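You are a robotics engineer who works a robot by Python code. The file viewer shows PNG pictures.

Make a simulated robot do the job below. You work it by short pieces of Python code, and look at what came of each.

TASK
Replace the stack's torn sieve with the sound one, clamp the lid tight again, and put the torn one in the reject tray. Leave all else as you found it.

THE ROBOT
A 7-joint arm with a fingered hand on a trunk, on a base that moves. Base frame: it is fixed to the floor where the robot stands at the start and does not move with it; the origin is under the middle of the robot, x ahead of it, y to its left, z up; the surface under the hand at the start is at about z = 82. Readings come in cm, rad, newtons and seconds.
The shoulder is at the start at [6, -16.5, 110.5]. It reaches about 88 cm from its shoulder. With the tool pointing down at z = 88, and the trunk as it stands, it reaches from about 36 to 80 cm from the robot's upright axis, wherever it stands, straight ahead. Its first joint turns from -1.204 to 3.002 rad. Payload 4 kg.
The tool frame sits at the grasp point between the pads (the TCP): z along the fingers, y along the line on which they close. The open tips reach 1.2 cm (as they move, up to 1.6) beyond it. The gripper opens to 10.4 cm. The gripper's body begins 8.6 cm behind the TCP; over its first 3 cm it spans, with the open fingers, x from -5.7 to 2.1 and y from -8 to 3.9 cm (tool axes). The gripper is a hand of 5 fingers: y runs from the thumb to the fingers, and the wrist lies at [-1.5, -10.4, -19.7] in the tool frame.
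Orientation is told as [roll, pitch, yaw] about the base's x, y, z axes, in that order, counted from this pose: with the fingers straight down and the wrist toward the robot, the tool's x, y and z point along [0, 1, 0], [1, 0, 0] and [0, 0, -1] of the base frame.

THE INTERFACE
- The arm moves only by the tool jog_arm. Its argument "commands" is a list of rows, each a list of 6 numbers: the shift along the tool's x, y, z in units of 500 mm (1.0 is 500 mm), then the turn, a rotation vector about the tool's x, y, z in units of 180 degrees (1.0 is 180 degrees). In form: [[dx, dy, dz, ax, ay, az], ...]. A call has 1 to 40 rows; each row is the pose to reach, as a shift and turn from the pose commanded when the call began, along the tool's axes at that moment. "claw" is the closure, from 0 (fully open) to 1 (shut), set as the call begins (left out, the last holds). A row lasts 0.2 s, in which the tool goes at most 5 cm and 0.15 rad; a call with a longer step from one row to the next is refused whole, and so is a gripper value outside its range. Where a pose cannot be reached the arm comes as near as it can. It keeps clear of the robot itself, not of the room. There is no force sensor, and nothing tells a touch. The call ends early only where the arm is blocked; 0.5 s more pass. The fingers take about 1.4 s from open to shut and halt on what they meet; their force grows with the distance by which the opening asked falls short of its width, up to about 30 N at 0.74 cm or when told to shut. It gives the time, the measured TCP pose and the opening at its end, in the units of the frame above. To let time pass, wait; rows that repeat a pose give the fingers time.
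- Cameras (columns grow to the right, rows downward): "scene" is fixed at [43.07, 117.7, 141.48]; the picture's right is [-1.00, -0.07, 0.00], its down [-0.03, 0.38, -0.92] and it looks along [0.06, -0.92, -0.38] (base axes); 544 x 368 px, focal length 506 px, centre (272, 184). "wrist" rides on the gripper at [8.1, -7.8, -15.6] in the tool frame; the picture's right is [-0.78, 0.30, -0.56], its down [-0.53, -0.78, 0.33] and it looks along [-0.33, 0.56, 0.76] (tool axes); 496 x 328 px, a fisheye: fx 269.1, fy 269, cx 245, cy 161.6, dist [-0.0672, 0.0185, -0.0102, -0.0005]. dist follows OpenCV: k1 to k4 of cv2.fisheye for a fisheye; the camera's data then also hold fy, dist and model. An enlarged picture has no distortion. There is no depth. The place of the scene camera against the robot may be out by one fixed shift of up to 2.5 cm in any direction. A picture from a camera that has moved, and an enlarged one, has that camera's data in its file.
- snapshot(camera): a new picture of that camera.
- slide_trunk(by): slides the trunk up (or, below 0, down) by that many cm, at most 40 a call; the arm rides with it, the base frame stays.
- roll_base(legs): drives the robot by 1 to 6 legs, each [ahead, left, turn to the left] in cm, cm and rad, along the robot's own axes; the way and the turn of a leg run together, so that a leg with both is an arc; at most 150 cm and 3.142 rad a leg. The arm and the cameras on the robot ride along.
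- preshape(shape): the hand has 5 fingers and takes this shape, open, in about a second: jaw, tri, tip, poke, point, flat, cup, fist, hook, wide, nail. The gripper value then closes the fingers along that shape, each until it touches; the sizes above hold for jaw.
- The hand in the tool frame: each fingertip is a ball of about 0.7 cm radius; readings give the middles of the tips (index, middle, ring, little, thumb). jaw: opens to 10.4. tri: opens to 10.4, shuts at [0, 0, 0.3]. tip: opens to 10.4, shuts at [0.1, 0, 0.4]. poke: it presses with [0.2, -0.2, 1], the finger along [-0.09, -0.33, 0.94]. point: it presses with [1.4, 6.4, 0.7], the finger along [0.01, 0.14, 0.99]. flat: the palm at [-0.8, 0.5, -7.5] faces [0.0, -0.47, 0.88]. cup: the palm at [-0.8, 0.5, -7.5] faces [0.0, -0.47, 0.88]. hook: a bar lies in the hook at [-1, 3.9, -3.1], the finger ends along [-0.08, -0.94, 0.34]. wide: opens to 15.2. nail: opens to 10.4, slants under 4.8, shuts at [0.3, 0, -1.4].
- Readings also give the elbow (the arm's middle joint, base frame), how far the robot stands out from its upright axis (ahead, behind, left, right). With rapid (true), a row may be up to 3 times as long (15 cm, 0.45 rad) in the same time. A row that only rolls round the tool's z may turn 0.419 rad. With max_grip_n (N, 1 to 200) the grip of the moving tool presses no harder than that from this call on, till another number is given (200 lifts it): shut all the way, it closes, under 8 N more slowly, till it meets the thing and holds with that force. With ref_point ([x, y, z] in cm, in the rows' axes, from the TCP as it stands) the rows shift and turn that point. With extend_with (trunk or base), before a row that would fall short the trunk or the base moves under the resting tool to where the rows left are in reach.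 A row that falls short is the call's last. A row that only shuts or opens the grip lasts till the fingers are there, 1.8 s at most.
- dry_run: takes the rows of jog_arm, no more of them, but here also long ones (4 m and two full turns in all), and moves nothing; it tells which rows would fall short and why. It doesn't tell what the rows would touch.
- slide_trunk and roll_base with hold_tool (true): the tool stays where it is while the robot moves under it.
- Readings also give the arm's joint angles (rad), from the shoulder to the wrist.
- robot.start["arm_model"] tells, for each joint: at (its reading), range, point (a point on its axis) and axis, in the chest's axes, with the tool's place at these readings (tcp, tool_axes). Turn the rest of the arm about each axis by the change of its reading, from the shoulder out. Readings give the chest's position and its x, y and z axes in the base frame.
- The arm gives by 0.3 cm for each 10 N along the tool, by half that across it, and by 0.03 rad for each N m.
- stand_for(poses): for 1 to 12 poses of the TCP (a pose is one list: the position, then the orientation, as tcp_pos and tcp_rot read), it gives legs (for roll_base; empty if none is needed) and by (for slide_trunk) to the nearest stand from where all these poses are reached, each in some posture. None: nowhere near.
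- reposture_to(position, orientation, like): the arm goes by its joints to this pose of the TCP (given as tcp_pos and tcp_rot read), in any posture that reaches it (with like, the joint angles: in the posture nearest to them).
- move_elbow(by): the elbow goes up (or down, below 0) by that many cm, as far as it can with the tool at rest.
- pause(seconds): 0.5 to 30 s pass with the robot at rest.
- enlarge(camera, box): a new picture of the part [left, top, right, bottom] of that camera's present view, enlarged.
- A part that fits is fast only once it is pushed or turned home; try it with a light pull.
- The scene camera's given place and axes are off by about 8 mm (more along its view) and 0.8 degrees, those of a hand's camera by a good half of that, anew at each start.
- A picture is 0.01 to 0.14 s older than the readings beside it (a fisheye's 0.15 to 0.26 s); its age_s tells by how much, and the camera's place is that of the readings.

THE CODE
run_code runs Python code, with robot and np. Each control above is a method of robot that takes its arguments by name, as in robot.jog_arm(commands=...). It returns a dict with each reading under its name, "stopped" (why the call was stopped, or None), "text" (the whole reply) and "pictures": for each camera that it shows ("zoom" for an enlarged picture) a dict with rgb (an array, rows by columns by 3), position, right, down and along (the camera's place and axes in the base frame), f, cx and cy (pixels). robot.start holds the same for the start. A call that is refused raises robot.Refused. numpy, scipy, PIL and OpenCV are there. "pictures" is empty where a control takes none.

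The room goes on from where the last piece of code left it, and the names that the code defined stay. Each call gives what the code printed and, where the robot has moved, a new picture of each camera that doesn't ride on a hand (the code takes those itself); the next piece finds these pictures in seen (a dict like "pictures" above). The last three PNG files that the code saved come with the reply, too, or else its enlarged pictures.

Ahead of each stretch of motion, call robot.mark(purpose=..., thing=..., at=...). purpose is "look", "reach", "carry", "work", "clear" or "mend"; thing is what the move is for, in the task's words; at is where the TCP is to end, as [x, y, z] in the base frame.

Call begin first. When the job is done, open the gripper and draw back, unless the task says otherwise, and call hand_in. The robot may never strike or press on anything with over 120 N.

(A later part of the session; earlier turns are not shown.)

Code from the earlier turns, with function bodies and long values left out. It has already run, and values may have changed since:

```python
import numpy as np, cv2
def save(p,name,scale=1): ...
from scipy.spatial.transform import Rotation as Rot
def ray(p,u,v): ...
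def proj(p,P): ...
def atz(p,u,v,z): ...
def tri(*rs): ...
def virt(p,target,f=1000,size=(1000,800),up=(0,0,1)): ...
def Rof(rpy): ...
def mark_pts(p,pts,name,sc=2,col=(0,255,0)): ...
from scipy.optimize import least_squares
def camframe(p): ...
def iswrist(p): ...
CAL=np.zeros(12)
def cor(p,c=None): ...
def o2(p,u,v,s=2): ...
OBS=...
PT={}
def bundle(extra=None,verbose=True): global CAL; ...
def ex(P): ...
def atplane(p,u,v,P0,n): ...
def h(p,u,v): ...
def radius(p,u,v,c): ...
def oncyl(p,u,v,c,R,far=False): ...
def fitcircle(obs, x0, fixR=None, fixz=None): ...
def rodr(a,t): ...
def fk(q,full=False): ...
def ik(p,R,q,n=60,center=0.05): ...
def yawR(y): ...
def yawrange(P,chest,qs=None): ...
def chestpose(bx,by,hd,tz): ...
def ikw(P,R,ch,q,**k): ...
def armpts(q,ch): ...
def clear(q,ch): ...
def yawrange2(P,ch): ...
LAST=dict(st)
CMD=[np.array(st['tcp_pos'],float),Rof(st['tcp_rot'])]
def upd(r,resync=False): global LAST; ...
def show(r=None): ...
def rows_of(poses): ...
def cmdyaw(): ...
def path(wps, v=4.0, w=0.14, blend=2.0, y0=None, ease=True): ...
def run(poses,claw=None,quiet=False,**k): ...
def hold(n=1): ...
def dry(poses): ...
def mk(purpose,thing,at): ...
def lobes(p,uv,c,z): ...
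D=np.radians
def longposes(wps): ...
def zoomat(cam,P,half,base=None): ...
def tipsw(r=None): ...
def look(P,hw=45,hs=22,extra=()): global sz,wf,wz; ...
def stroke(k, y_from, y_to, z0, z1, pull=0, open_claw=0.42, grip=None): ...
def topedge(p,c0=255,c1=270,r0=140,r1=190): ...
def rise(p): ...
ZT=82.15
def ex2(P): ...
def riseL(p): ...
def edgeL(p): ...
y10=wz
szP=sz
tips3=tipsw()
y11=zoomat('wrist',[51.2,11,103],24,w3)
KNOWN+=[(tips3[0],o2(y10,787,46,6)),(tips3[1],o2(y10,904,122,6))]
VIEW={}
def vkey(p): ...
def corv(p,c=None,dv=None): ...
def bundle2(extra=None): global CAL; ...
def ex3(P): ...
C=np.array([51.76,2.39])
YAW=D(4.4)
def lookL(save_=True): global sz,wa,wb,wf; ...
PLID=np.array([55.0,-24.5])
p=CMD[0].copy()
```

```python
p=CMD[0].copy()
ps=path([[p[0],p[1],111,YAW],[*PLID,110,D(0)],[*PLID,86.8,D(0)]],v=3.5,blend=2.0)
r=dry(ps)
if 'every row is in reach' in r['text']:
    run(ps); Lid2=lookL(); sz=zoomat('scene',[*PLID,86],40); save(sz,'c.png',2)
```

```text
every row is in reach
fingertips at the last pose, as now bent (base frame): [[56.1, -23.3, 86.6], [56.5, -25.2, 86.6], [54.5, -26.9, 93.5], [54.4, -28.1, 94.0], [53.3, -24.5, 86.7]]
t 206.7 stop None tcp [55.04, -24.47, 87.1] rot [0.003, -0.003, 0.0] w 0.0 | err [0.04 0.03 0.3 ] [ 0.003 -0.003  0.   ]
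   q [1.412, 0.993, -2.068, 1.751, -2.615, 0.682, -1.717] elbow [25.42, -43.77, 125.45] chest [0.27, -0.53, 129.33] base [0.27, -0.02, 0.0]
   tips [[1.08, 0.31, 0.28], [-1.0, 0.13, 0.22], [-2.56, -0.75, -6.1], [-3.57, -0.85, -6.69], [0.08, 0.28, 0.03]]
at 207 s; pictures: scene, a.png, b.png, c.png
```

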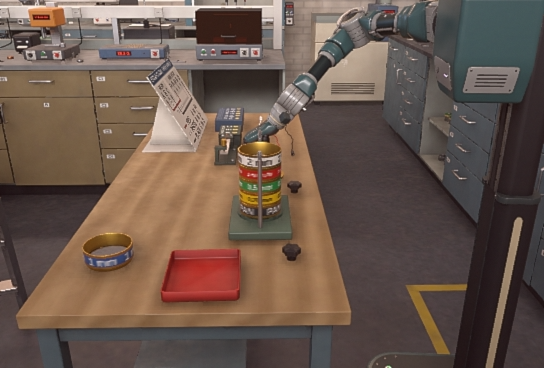

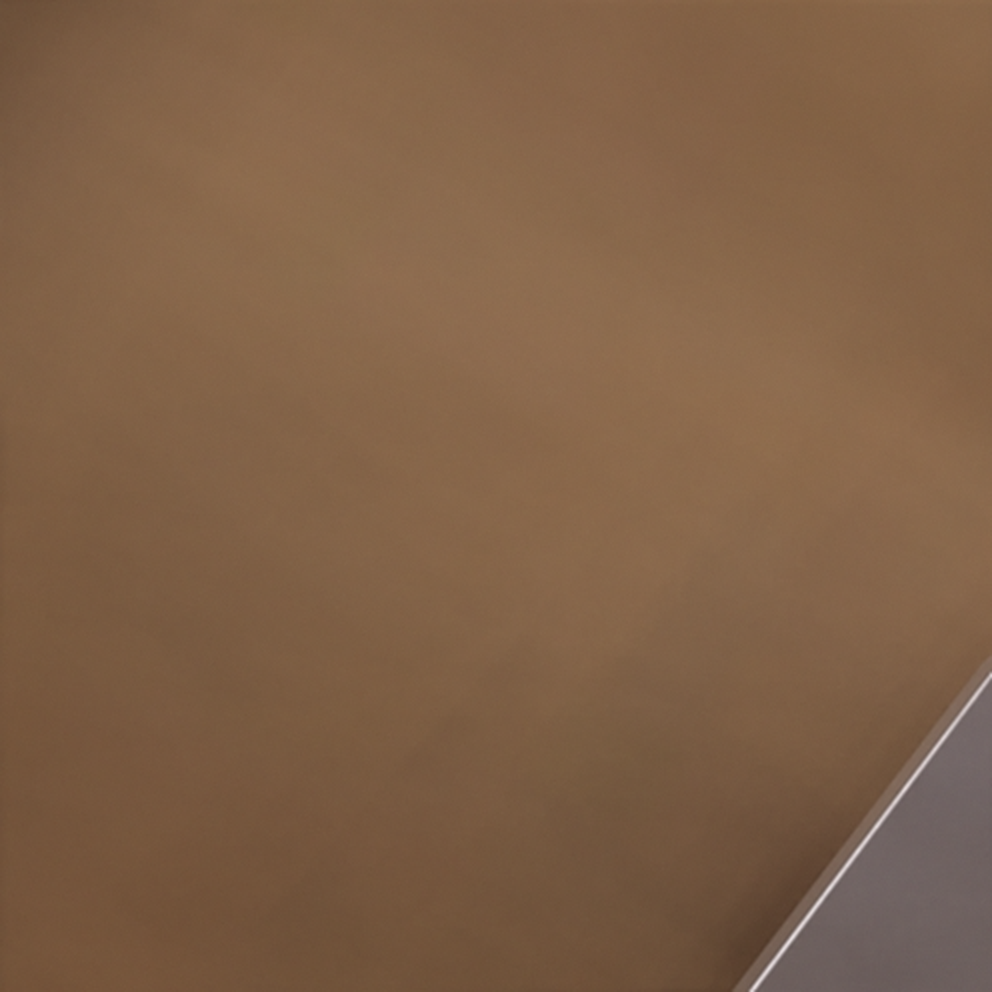

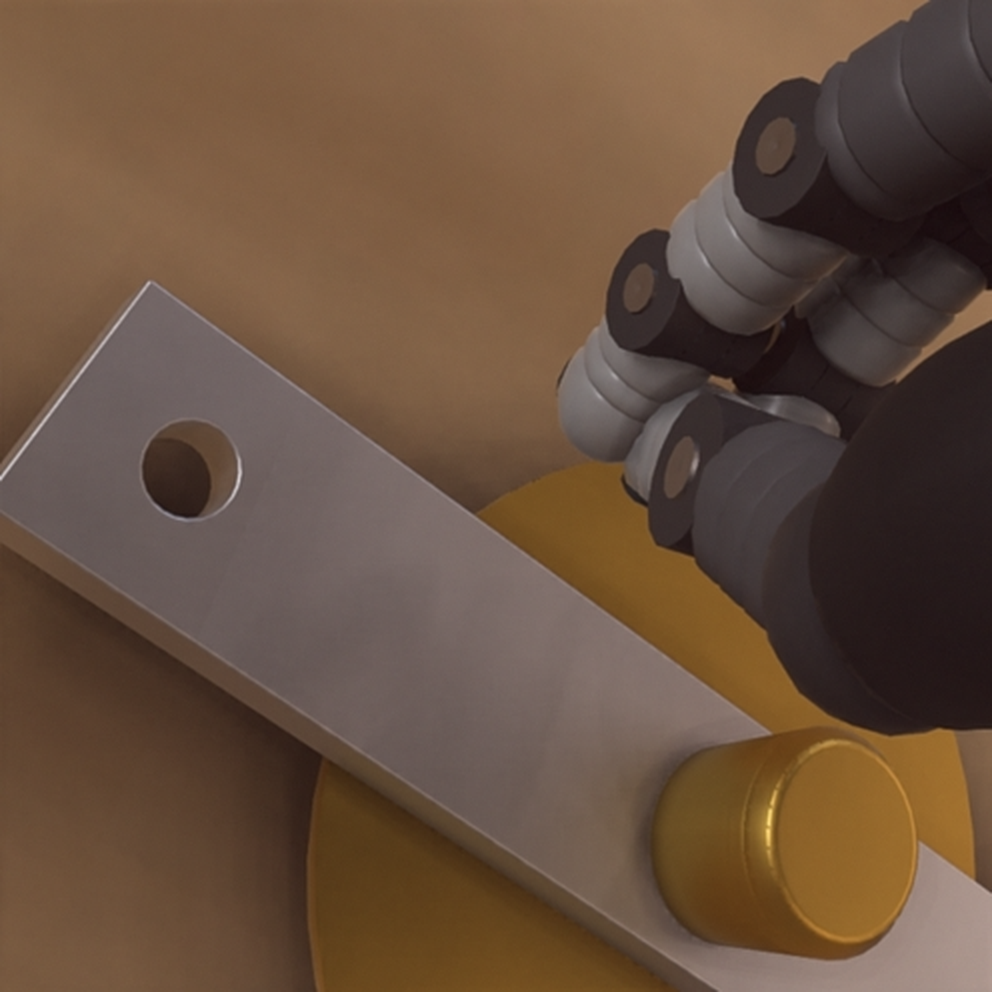

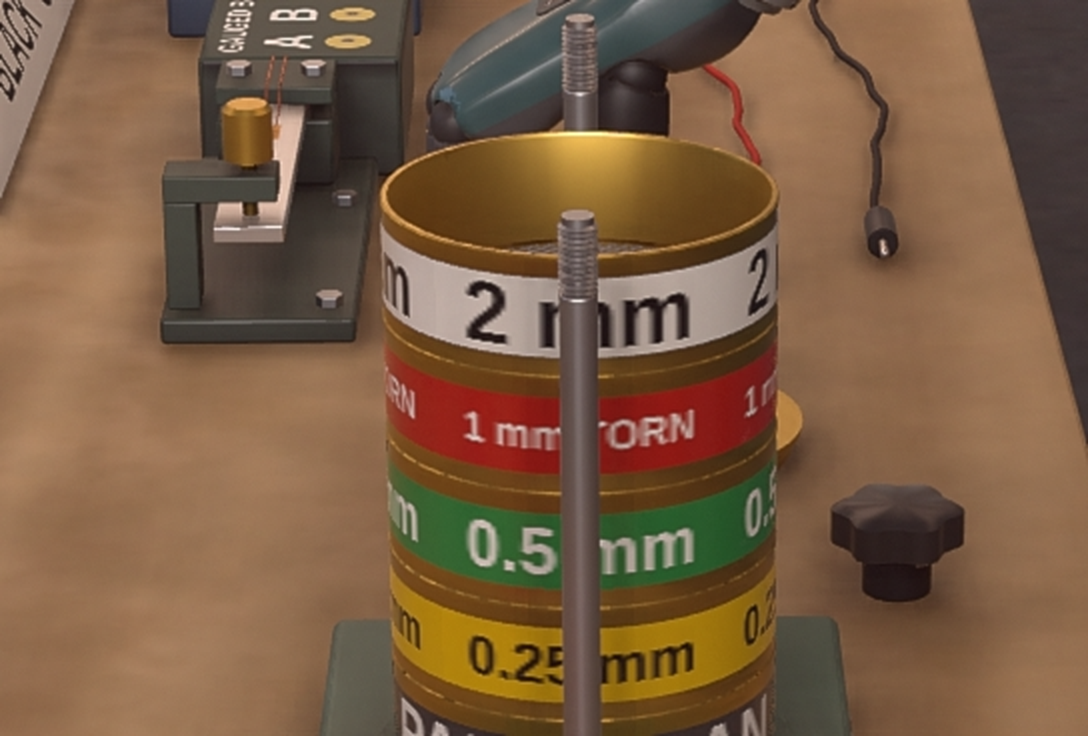

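```python
w4=robot.snapshot(camera='wrist')['pictures']['wrist']; save(w4,'a.png',2)
y14=robot.enlarge(camera='wrist',box=[140,160,330,328])['pictures']['zoom']; save(y14,'b.png',2)
y15=robot.enlarge(camera='scene',box=[170,95,330,205])['pictures']['zoom']; save(y15,'c.png',2)
def onz(p,u,v,z):
    o,d=h(p,u,v); return (o+d*(z-o[2])/d[2])
wb2=Lid2['wb']
for zt in (ZT+4.45,):
    print('knob',onz(wb2,843,843,zt)); 
a=onz(wb2,150,281,ZT+2.0); b=onz(wb2,191,469,ZT+2.0); print(a,b)
```

```text
knob [ 52.10729258 -28.3179077   86.6       ]
[ 54.87176393 -18.42192389  84.15      ] [ 53.12906076 -19.89975611  84.15      ]
at 207 s; pictures: a.png, b.png, c.png
```

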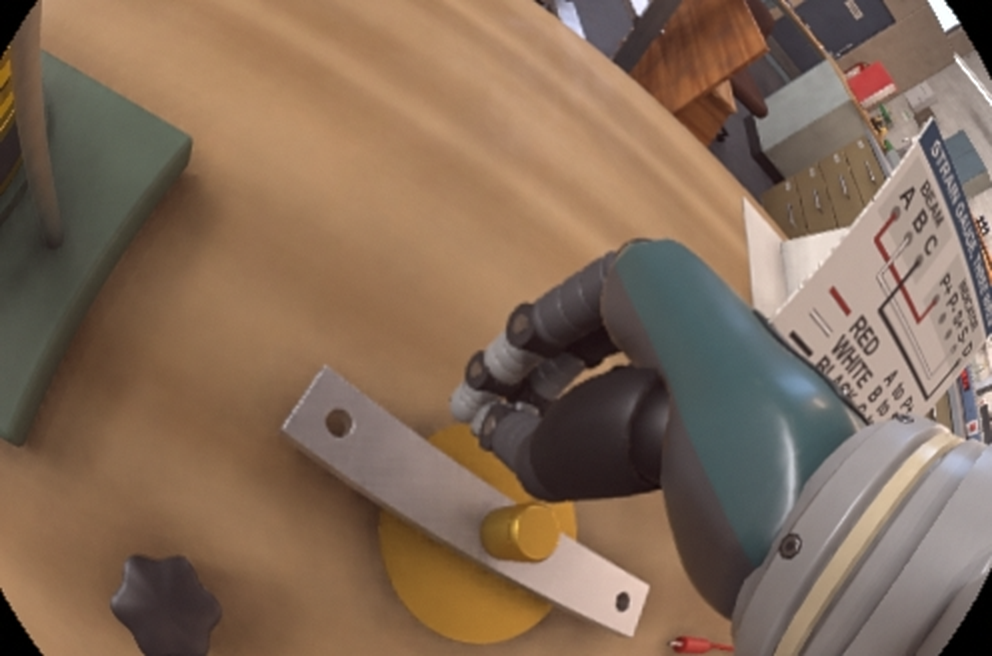

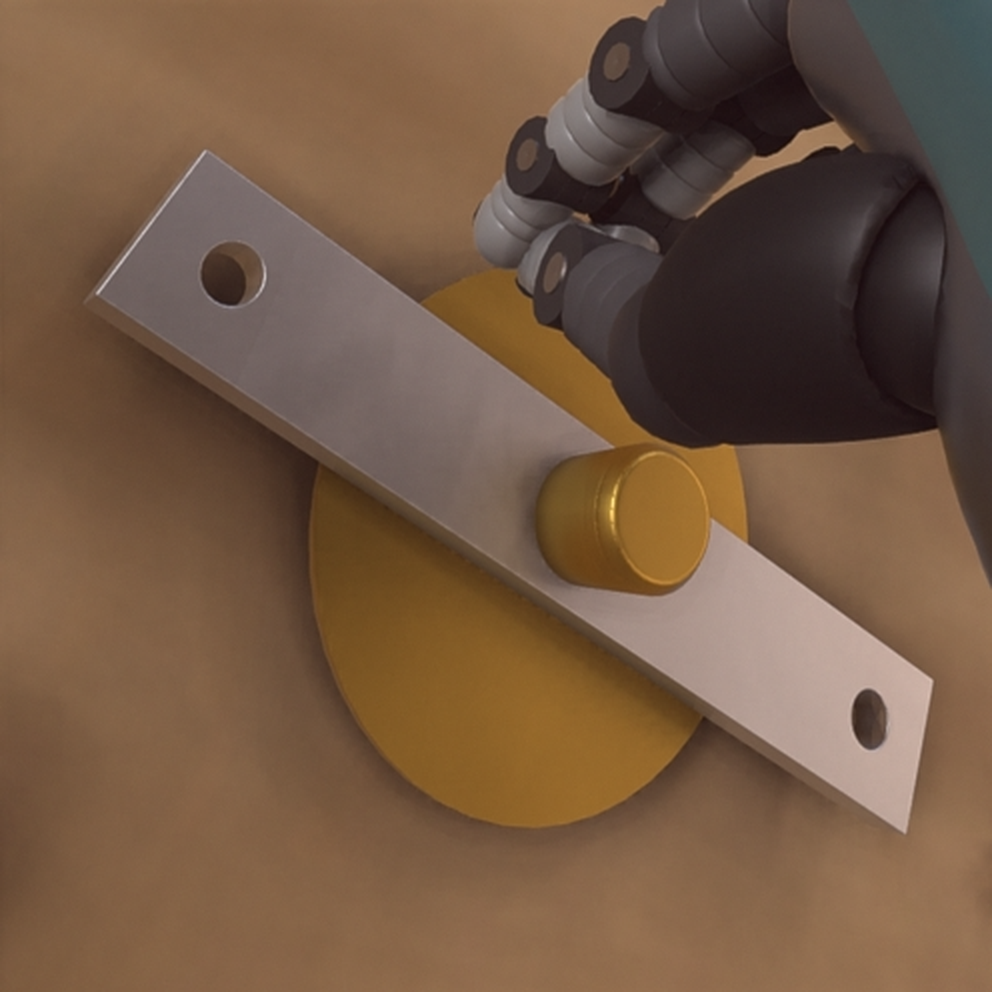

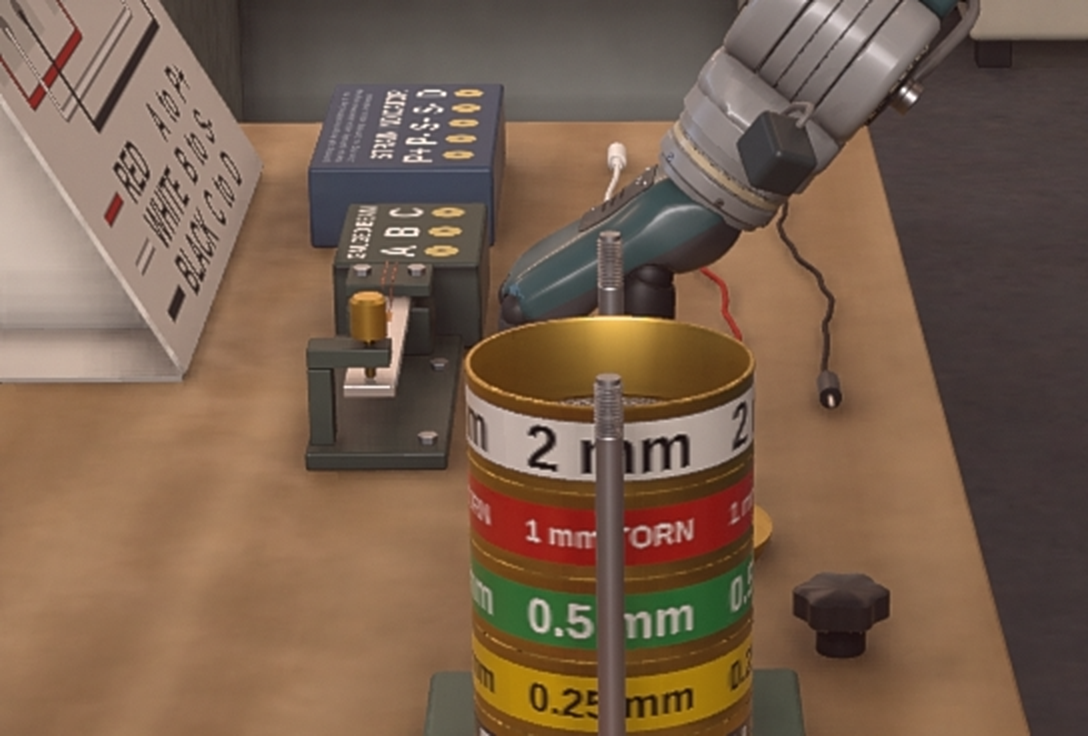

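```python
ZB=ZT+2.0
cs=np.array([onz(y14,u_,v_,ZB) for u_,v_ in [(205,150),(96,292),(906,832),(933,680)]]); hs=np.array([onz(y14,u_,v_,ZB) for u_,v_ in [(233,274),(869,718)]])
print(cs,hs,np.linalg.norm(hs[0]-hs[1]),hs.mean(0),onz(y14,661,516,ZB+2.45))
mk('reach','2 mm sieve',[*C,100.3])
SC=C+0.55*np.array([-np.sin(YAW),np.cos(YAW)])
run(path([[55,-24,109,D(0)],[*SC,108.5,YAW]],v=4.4,blend=3.0),claw=0.0)
r=upd(robot.preshape(shape='wide')); show()
wf=robot.snapshot(camera='wrist')['pictures']['wrist']; w5=wf
def circ(c,z,R=5.21,n=36): return [[c[0]+R*np.cos(a),c[1]+R*np.sin(a),z] for a in np.linspace(0,2*np.pi,n,endpoint=False)]
y16=zoomat('wrist',[*C,101],75,wf); mark_pts(cor(y16),circ(C,101.4),'b.png')
sz=zoomat('scene',[*C,108],45); mark_pts(cor(sz),list(tipsw()),'c.png')
```

```text
[[ 54.86464569 -18.40508828  84.15      ]
 [ 51.78788311 -18.03175231  84.15      ]
 [ 49.46018271 -38.23536769  84.15      ]
 [ 52.55091288 -38.60466165  84.15      ]] [[ 53.12291506 -19.90459494  84.15      ]
 [ 51.19040112 -36.73210217  84.15      ]] 16.93811116487928 [ 52.15665809 -28.31834855  84.15      ] [ 52.15656774 -28.30346315  86.6       ]
t 209.8 stop None tcp [51.61, 3.14, 108.65] rot [0.003, -0.005, 0.077] w 9.81 | err [-0.11  0.2   0.15] [ 0.003 -0.005  0.   ]
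   q [1.806, 0.461, -1.864, 2.004, -2.133, 1.278, -1.531] elbow [36.51, -29.95, 136.37] chest [0.3, -0.28, 129.66] base [0.27, -0.02, 0.0]
   tips [[0.91, 5.72, 0.25], [-0.94, 5.86, 0.41], [-2.53, -0.75, -5.6], [-3.63, -0.88, -6.23], [0.07, -5.93, 0.22]]
t 210.7 stop None tcp [51.67, 3.03, 108.69] rot [0.003, -0.005, 0.077] w 14.99 | err [-0.05  0.09  0.19] [ 0.003 -0.005  0.   ]
   q [1.805, 0.461, -1.864, 2.002, -2.133, 1.276, -1.531] elbow [36.51, -29.95, 136.37] chest [0.31, -0.28, 129.66] base [0.27, -0.02, 0.0]
   tips [[0.61, 8.27, -1.29], [-1.08, 8.11, -1.12], [-2.86, 7.44, -1.23], [-4.66, 7.0, -2.91], [0.02, -8.34, -1.54]]
at 211 s; pictures: scene, b.png, c.png
```

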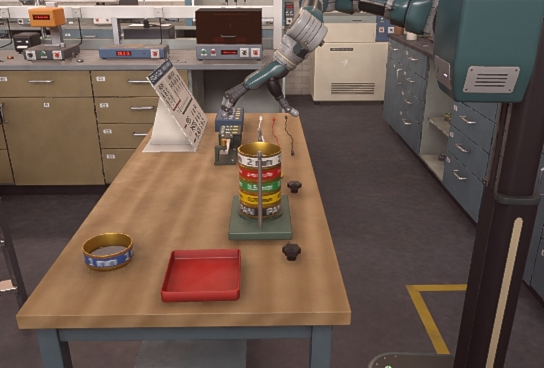

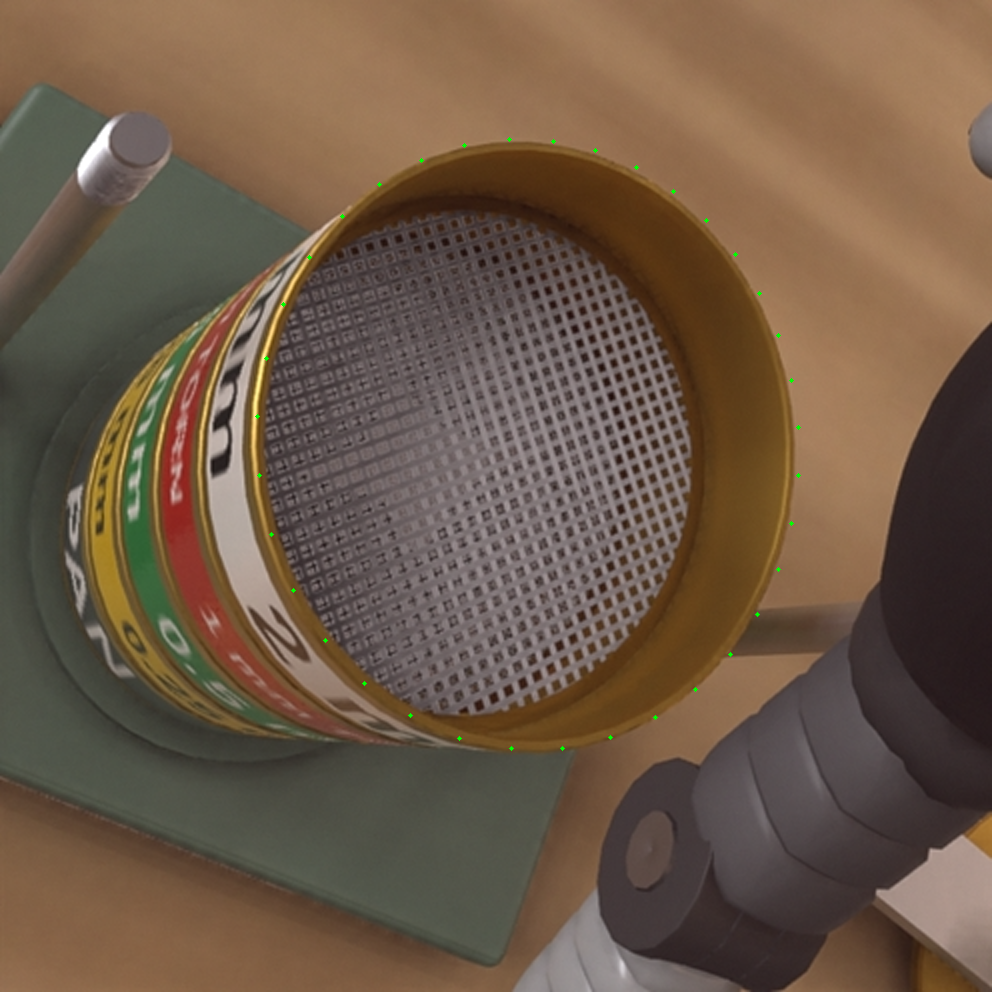

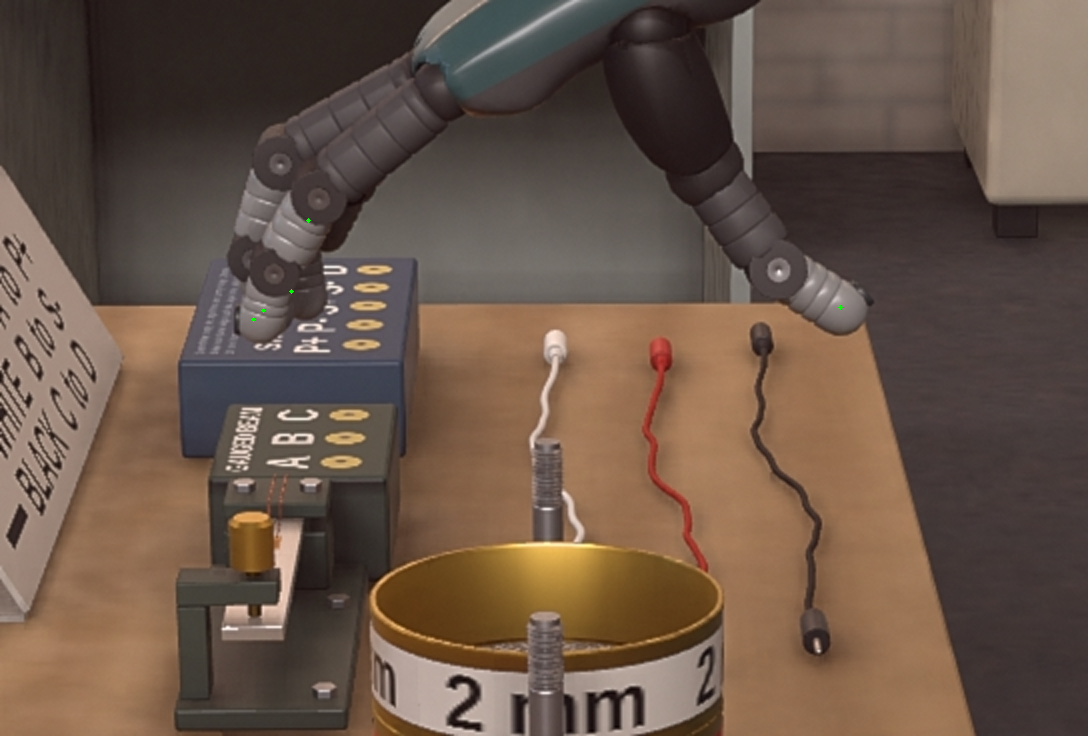

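```python
run(path([[SC[0],SC[1]-0.1,99.6,YAW]],v=3),claw=0.12)
def lookS(c,z,hs=34):
    global wf,wz,sz
    wf=robot.snapshot(camera='wrist')['pictures']['wrist']
    wz=robot.enlarge(camera='wrist',box=[110,115,320,325])['pictures']['zoom']; mark_pts(cor(wz),circ(c,z),'b.png')
    sz=zoomat('scene',[c[0],c[1],z],hs); mark_pts(cor(sz),list(tipsw()),'c.png')
    return dict(wf=wf,wz=wz,sz=sz,r=LAST,cmd=CMD[0].copy())
S0=lookS(C,101.4)
```

```text
t 212.3 stop None tcp [51.67, 2.92, 99.71] rot [0.003, -0.005, 0.077] w 13.07 | err [-0.05  0.08  0.11] [ 0.003 -0.005  0.   ]
   q [1.639, 0.431, -1.963, 1.955, -2.351, 1.215, -1.438] elbow [37.5, -29.08, 130.84] chest [0.28, -0.28, 129.66] base [0.27, -0.02, 0.0]
   tips [[0.55, 6.32, -0.18], [-1.03, 6.74, -0.36], [-2.63, 7.39, -1.05], [-4.39, 7.1, -2.92], [0.13, -5.89, 0.1]]
at 212 s; pictures: scene, b.png, c.png
```

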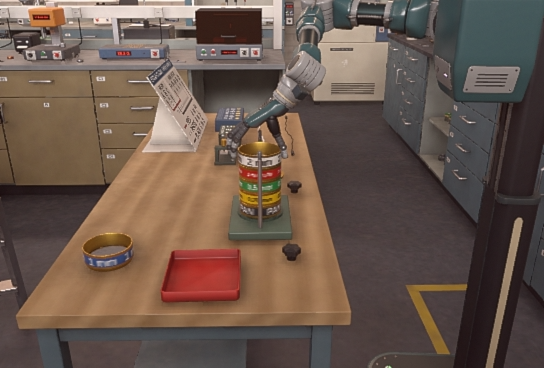

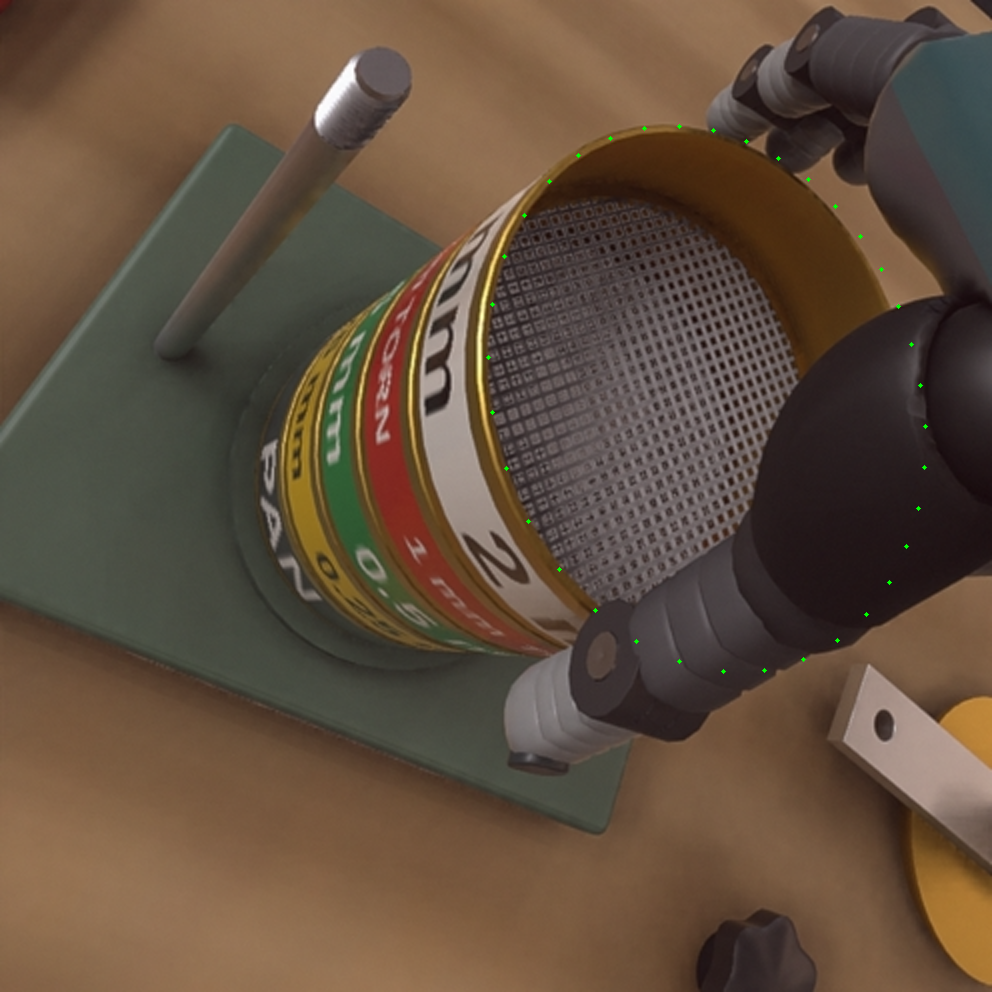

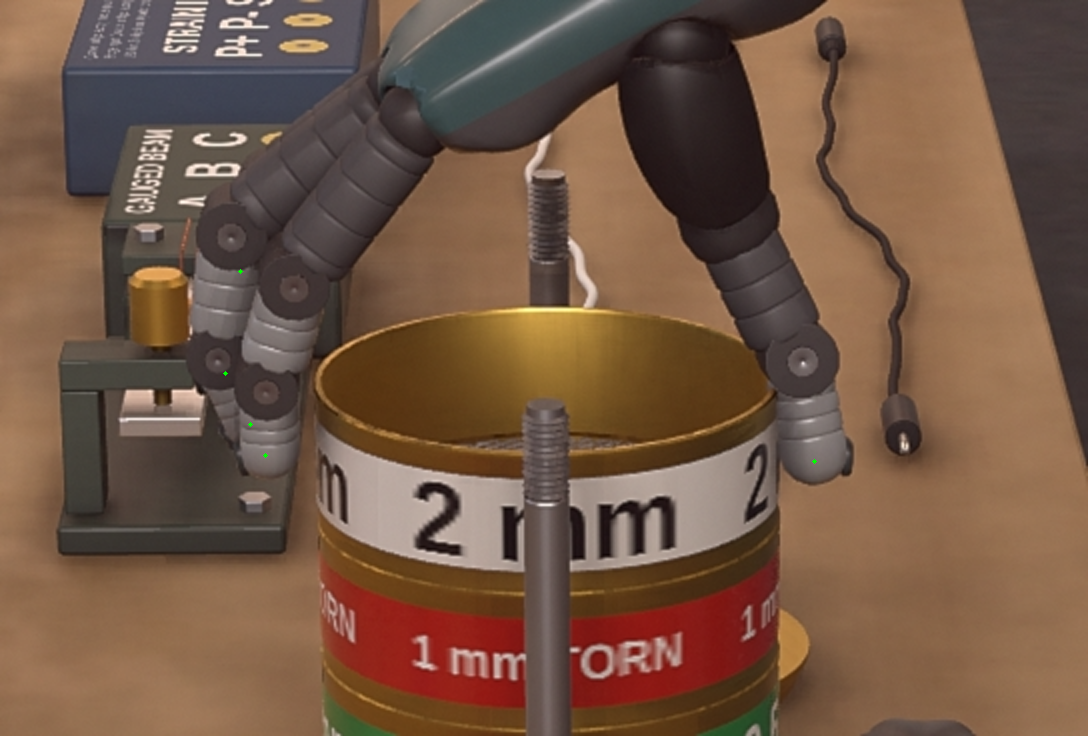

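```python
p=CMD[0].copy()
run([(p+[-0.2,0,0],CMD[1].copy())],quiet=True)
run(hold(1),claw=1.0,max_grip_n=14)
S1=lookS(C,101.4)
```

```text
t 215.2 stop None tcp [51.52, 2.99, 99.82] rot [0.004, -0.005, 0.077] w 9.78 | err [0.   0.15 0.22] [ 0.004 -0.005  0.   ]
   q [1.639, 0.431, -1.962, 1.958, -2.353, 1.216, -1.436] elbow [37.42, -28.89, 130.88] chest [0.27, -0.27, 129.66] base [0.27, -0.02, 0.0]
   tips [[0.56, 5.9, 0.23], [-1.16, 5.45, 0.39], [-2.76, 5.21, 0.08], [-4.27, 5.2, -1.63], [0.03, -5.55, 0.29]]
at 215 s; pictures: scene, b.png, c.png
```

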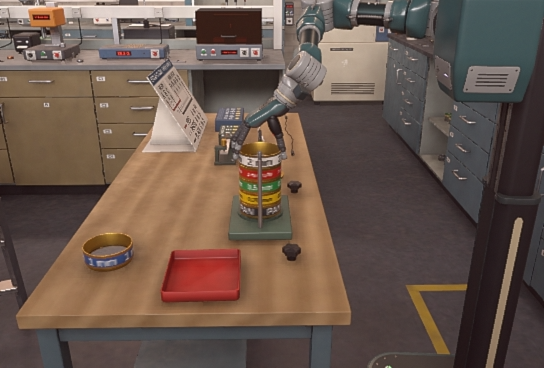

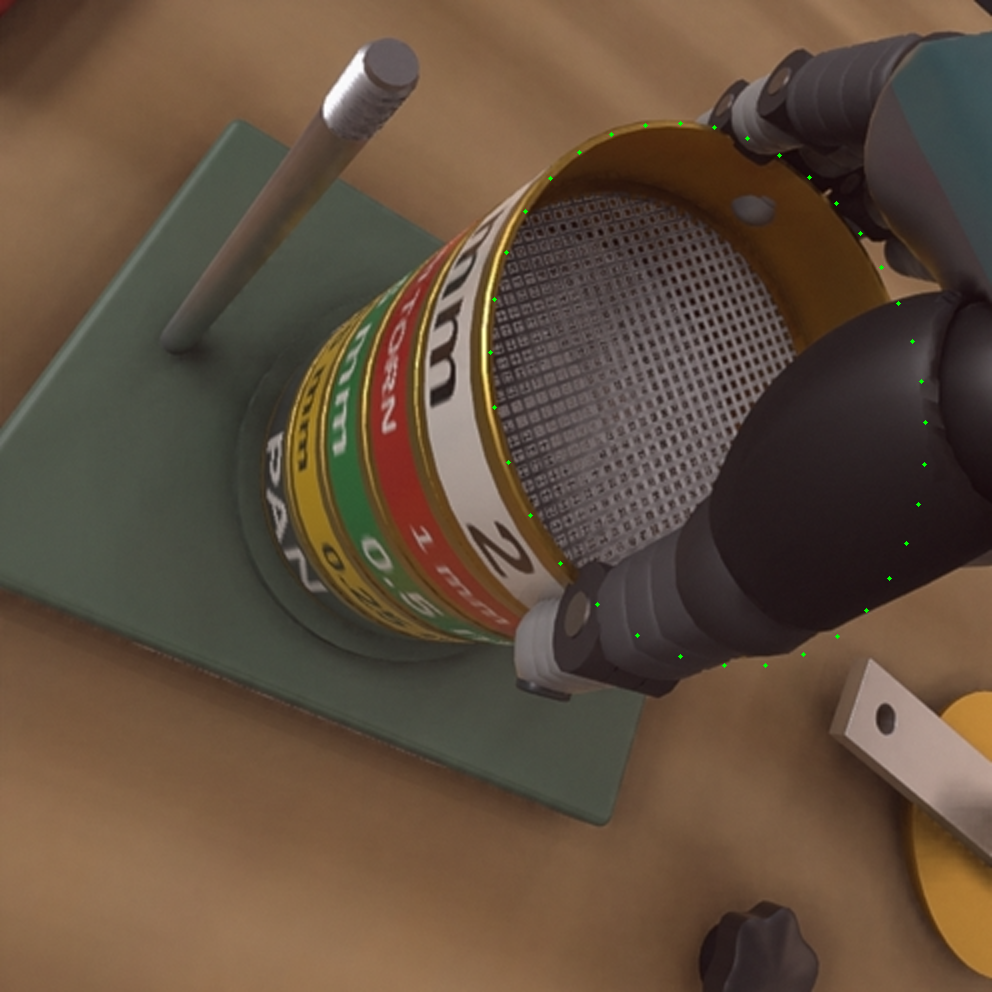

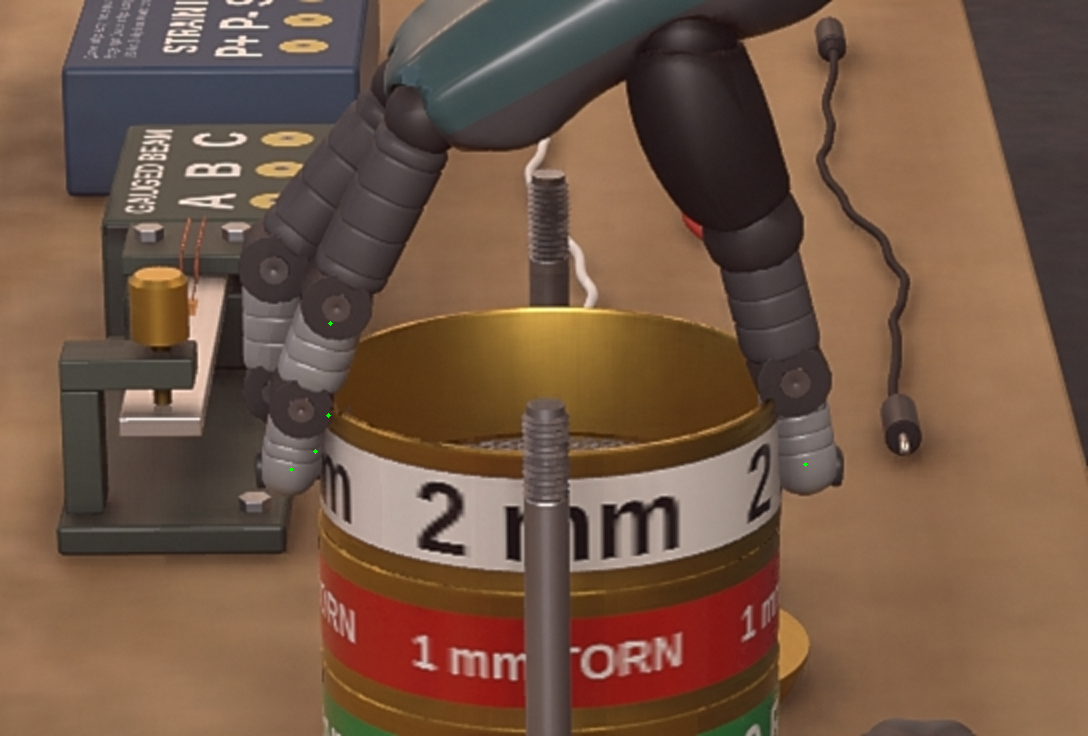

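```python
PS2=np.array([70.0,-19.0])
mk('carry','2 mm sieve',[*PS2,84.5])
p=CMD[0].copy(); G2=p.copy()
run([(p+[0,0,dz],CMD[1].copy()) for dz in (0.3,0.9,1.8,2.7,3.2)])
S2=lookS(C,104.6)
```

```text
t 216.7 stop None tcp [51.42, 3.0, 102.85] rot [0.003, -0.003, 0.077] w 9.62 | err [-0.1   0.16  0.05] [ 0.003 -0.003  0.   ]
   q [1.705, 0.436, -1.943, 1.984, -2.276, 1.234, -1.454] elbow [37.65, -28.86, 133.29] chest [0.39, -0.26, 129.82] base [0.27, -0.02, 0.0]
   tips [[0.68, 5.84, 0.22], [-1.21, 5.44, 0.35], [-2.77, 5.27, 0.0], [-4.27, 5.02, -1.55], [0.09, -5.55, 0.34]]
at 217 s; pictures: scene, b.png, c.png
```

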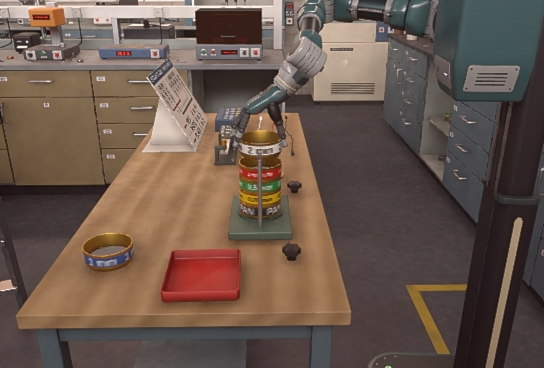

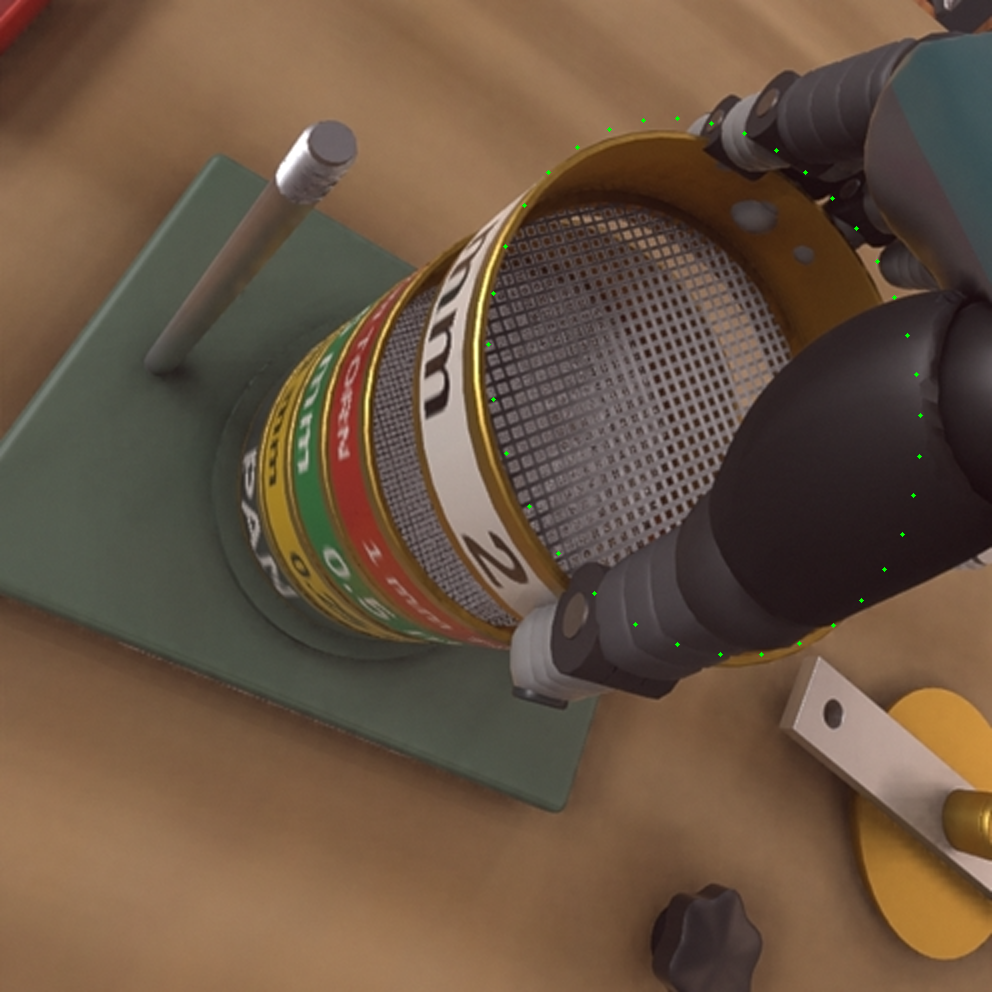

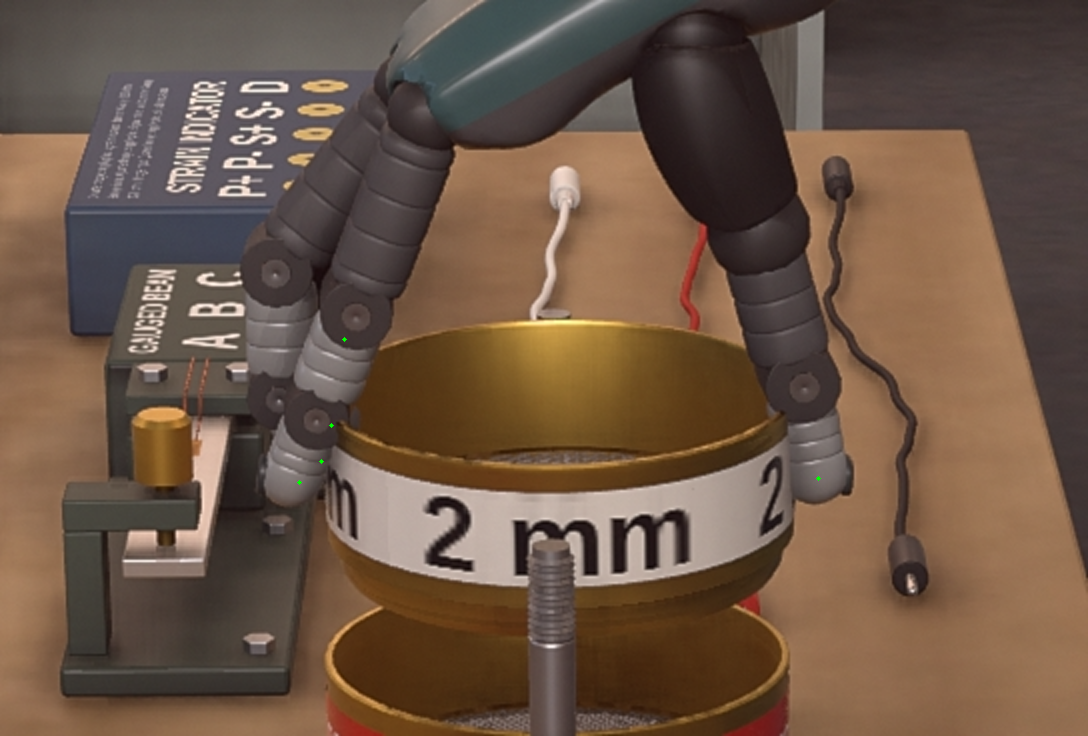

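```python
p=CMD[0].copy()
run([(p+[0,0,dz],CMD[1].copy()) for dz in (0.3,0.7,1.0,1.2)],max_grip_n=9)
S3=lookS(C,105.8)
```

```text
t 217.9 stop None tcp [51.41, 2.97, 104.22] rot [0.004, -0.005, 0.077] w 9.54 | err [-0.11  0.13  0.22] [ 0.004 -0.005  0.   ]
   q [1.728, 0.443, -1.927, 1.995, -2.248, 1.243, -1.466] elbow [37.01, -29.36, 133.87] chest [0.38, -0.26, 129.82] base [0.27, -0.02, 0.0]
   tips [[0.68, 5.84, 0.22], [-1.08, 5.27, 0.39], [-2.77, 5.27, 0.0], [-4.27, 5.02, -1.55], [0.0, -5.69, 0.25]]
at 218 s; pictures: scene, b.png, c.png
```

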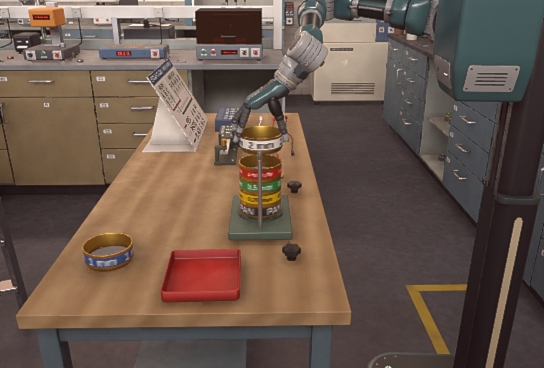

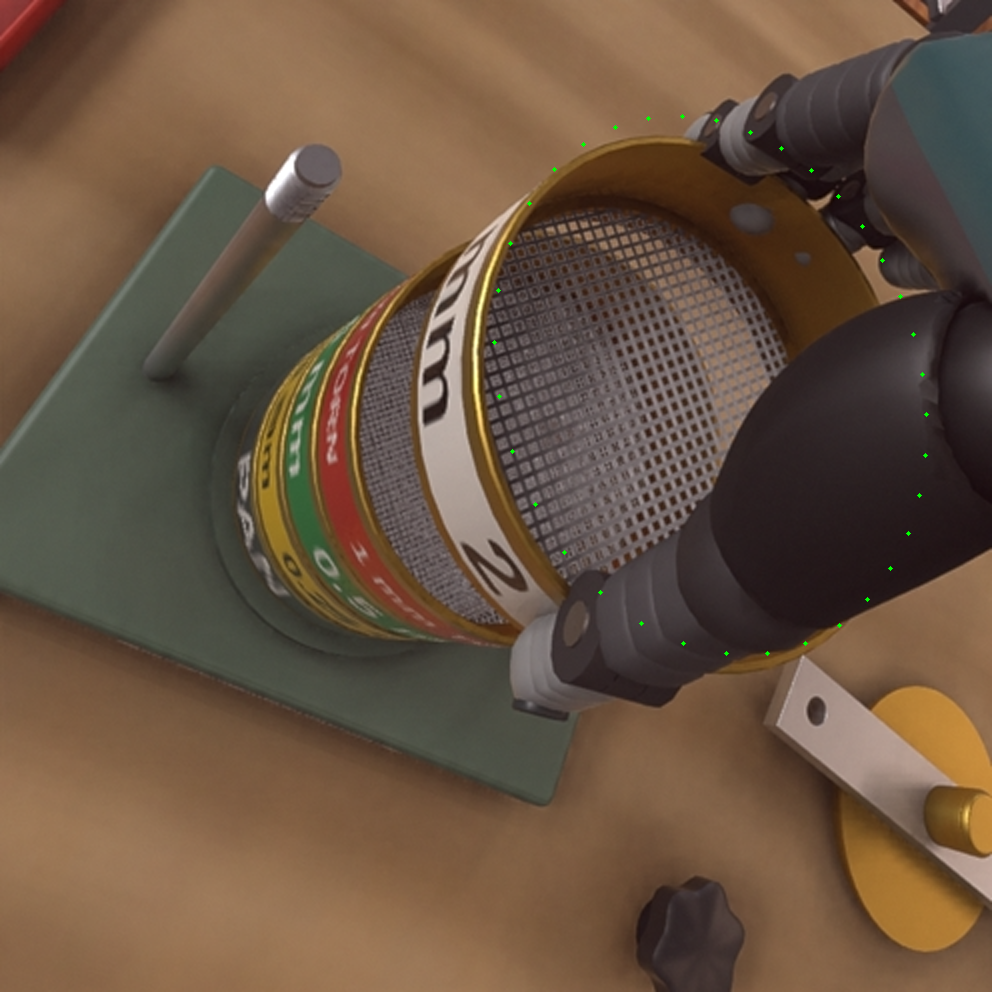

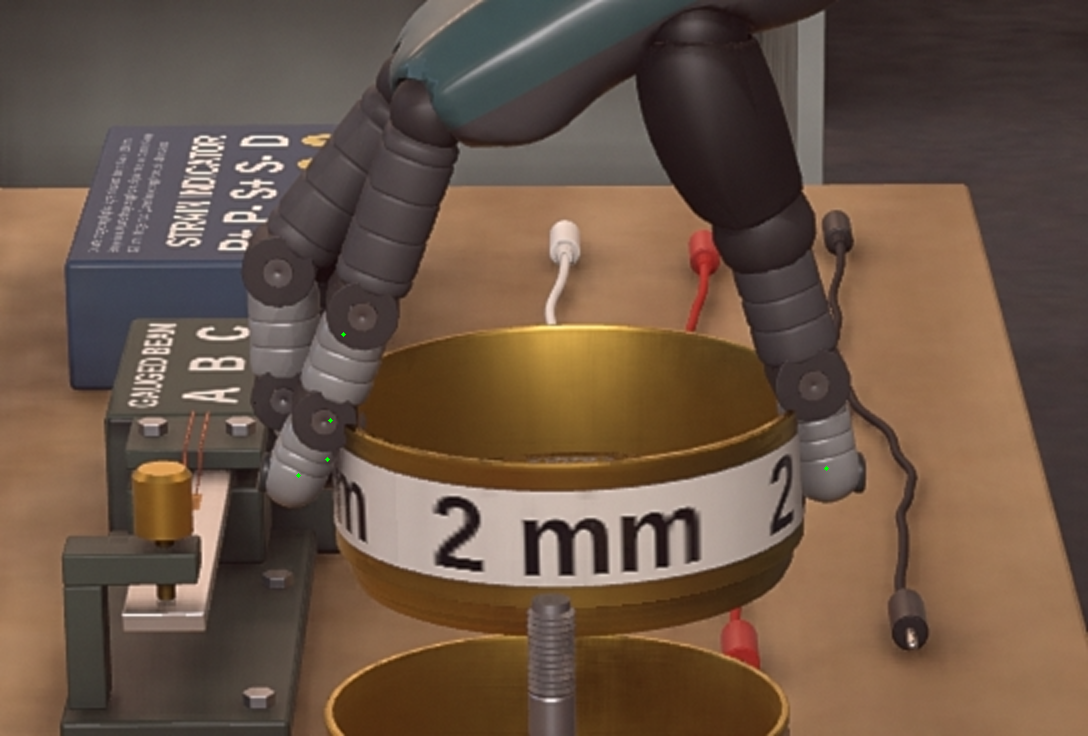

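```python
ps=path([[64.5,3.6,104.5,YAW],[PS2[0],PS2[1],101,YAW],[PS2[0],PS2[1],85.2,YAW]],v=3.2,blend=2.5)
r=dry(ps)
if 'every row is in reach' in r['text']:
    run(ps); S4=lookS(PS2+[0,-0.55],86.9)
```

```text
every row is in reach
fingertips at the last pose, as now bent (base frame): [[75.9, -17.8, 85.2], [75.4, -19.6, 85.0], [75.4, -21.3, 85.4], [75.3, -22.8, 87.0], [64.3, -19.3, 85.2]]
t 222.5 stop None tcp [70.12, -18.9, 85.62] rot [-0.004, -0.005, 0.076] w 9.8 | err [0.12 0.1  0.42] [-0.004 -0.005 -0.001]
   q [1.349, 0.562, -1.981, 1.08, -2.1, 0.496, -2.22] elbow [34.84, -33.2, 122.18] chest [0.55, -0.24, 129.56] base [0.27, -0.02, 0.0]
   tips [[0.59, 5.94, 0.39], [-1.2, 5.64, 0.4], [-2.73, 5.39, 0.04], [-4.27, 5.02, -1.55], [0.02, -5.51, 0.25]]
at 222 s; pictures: scene, b.png, c.png
```

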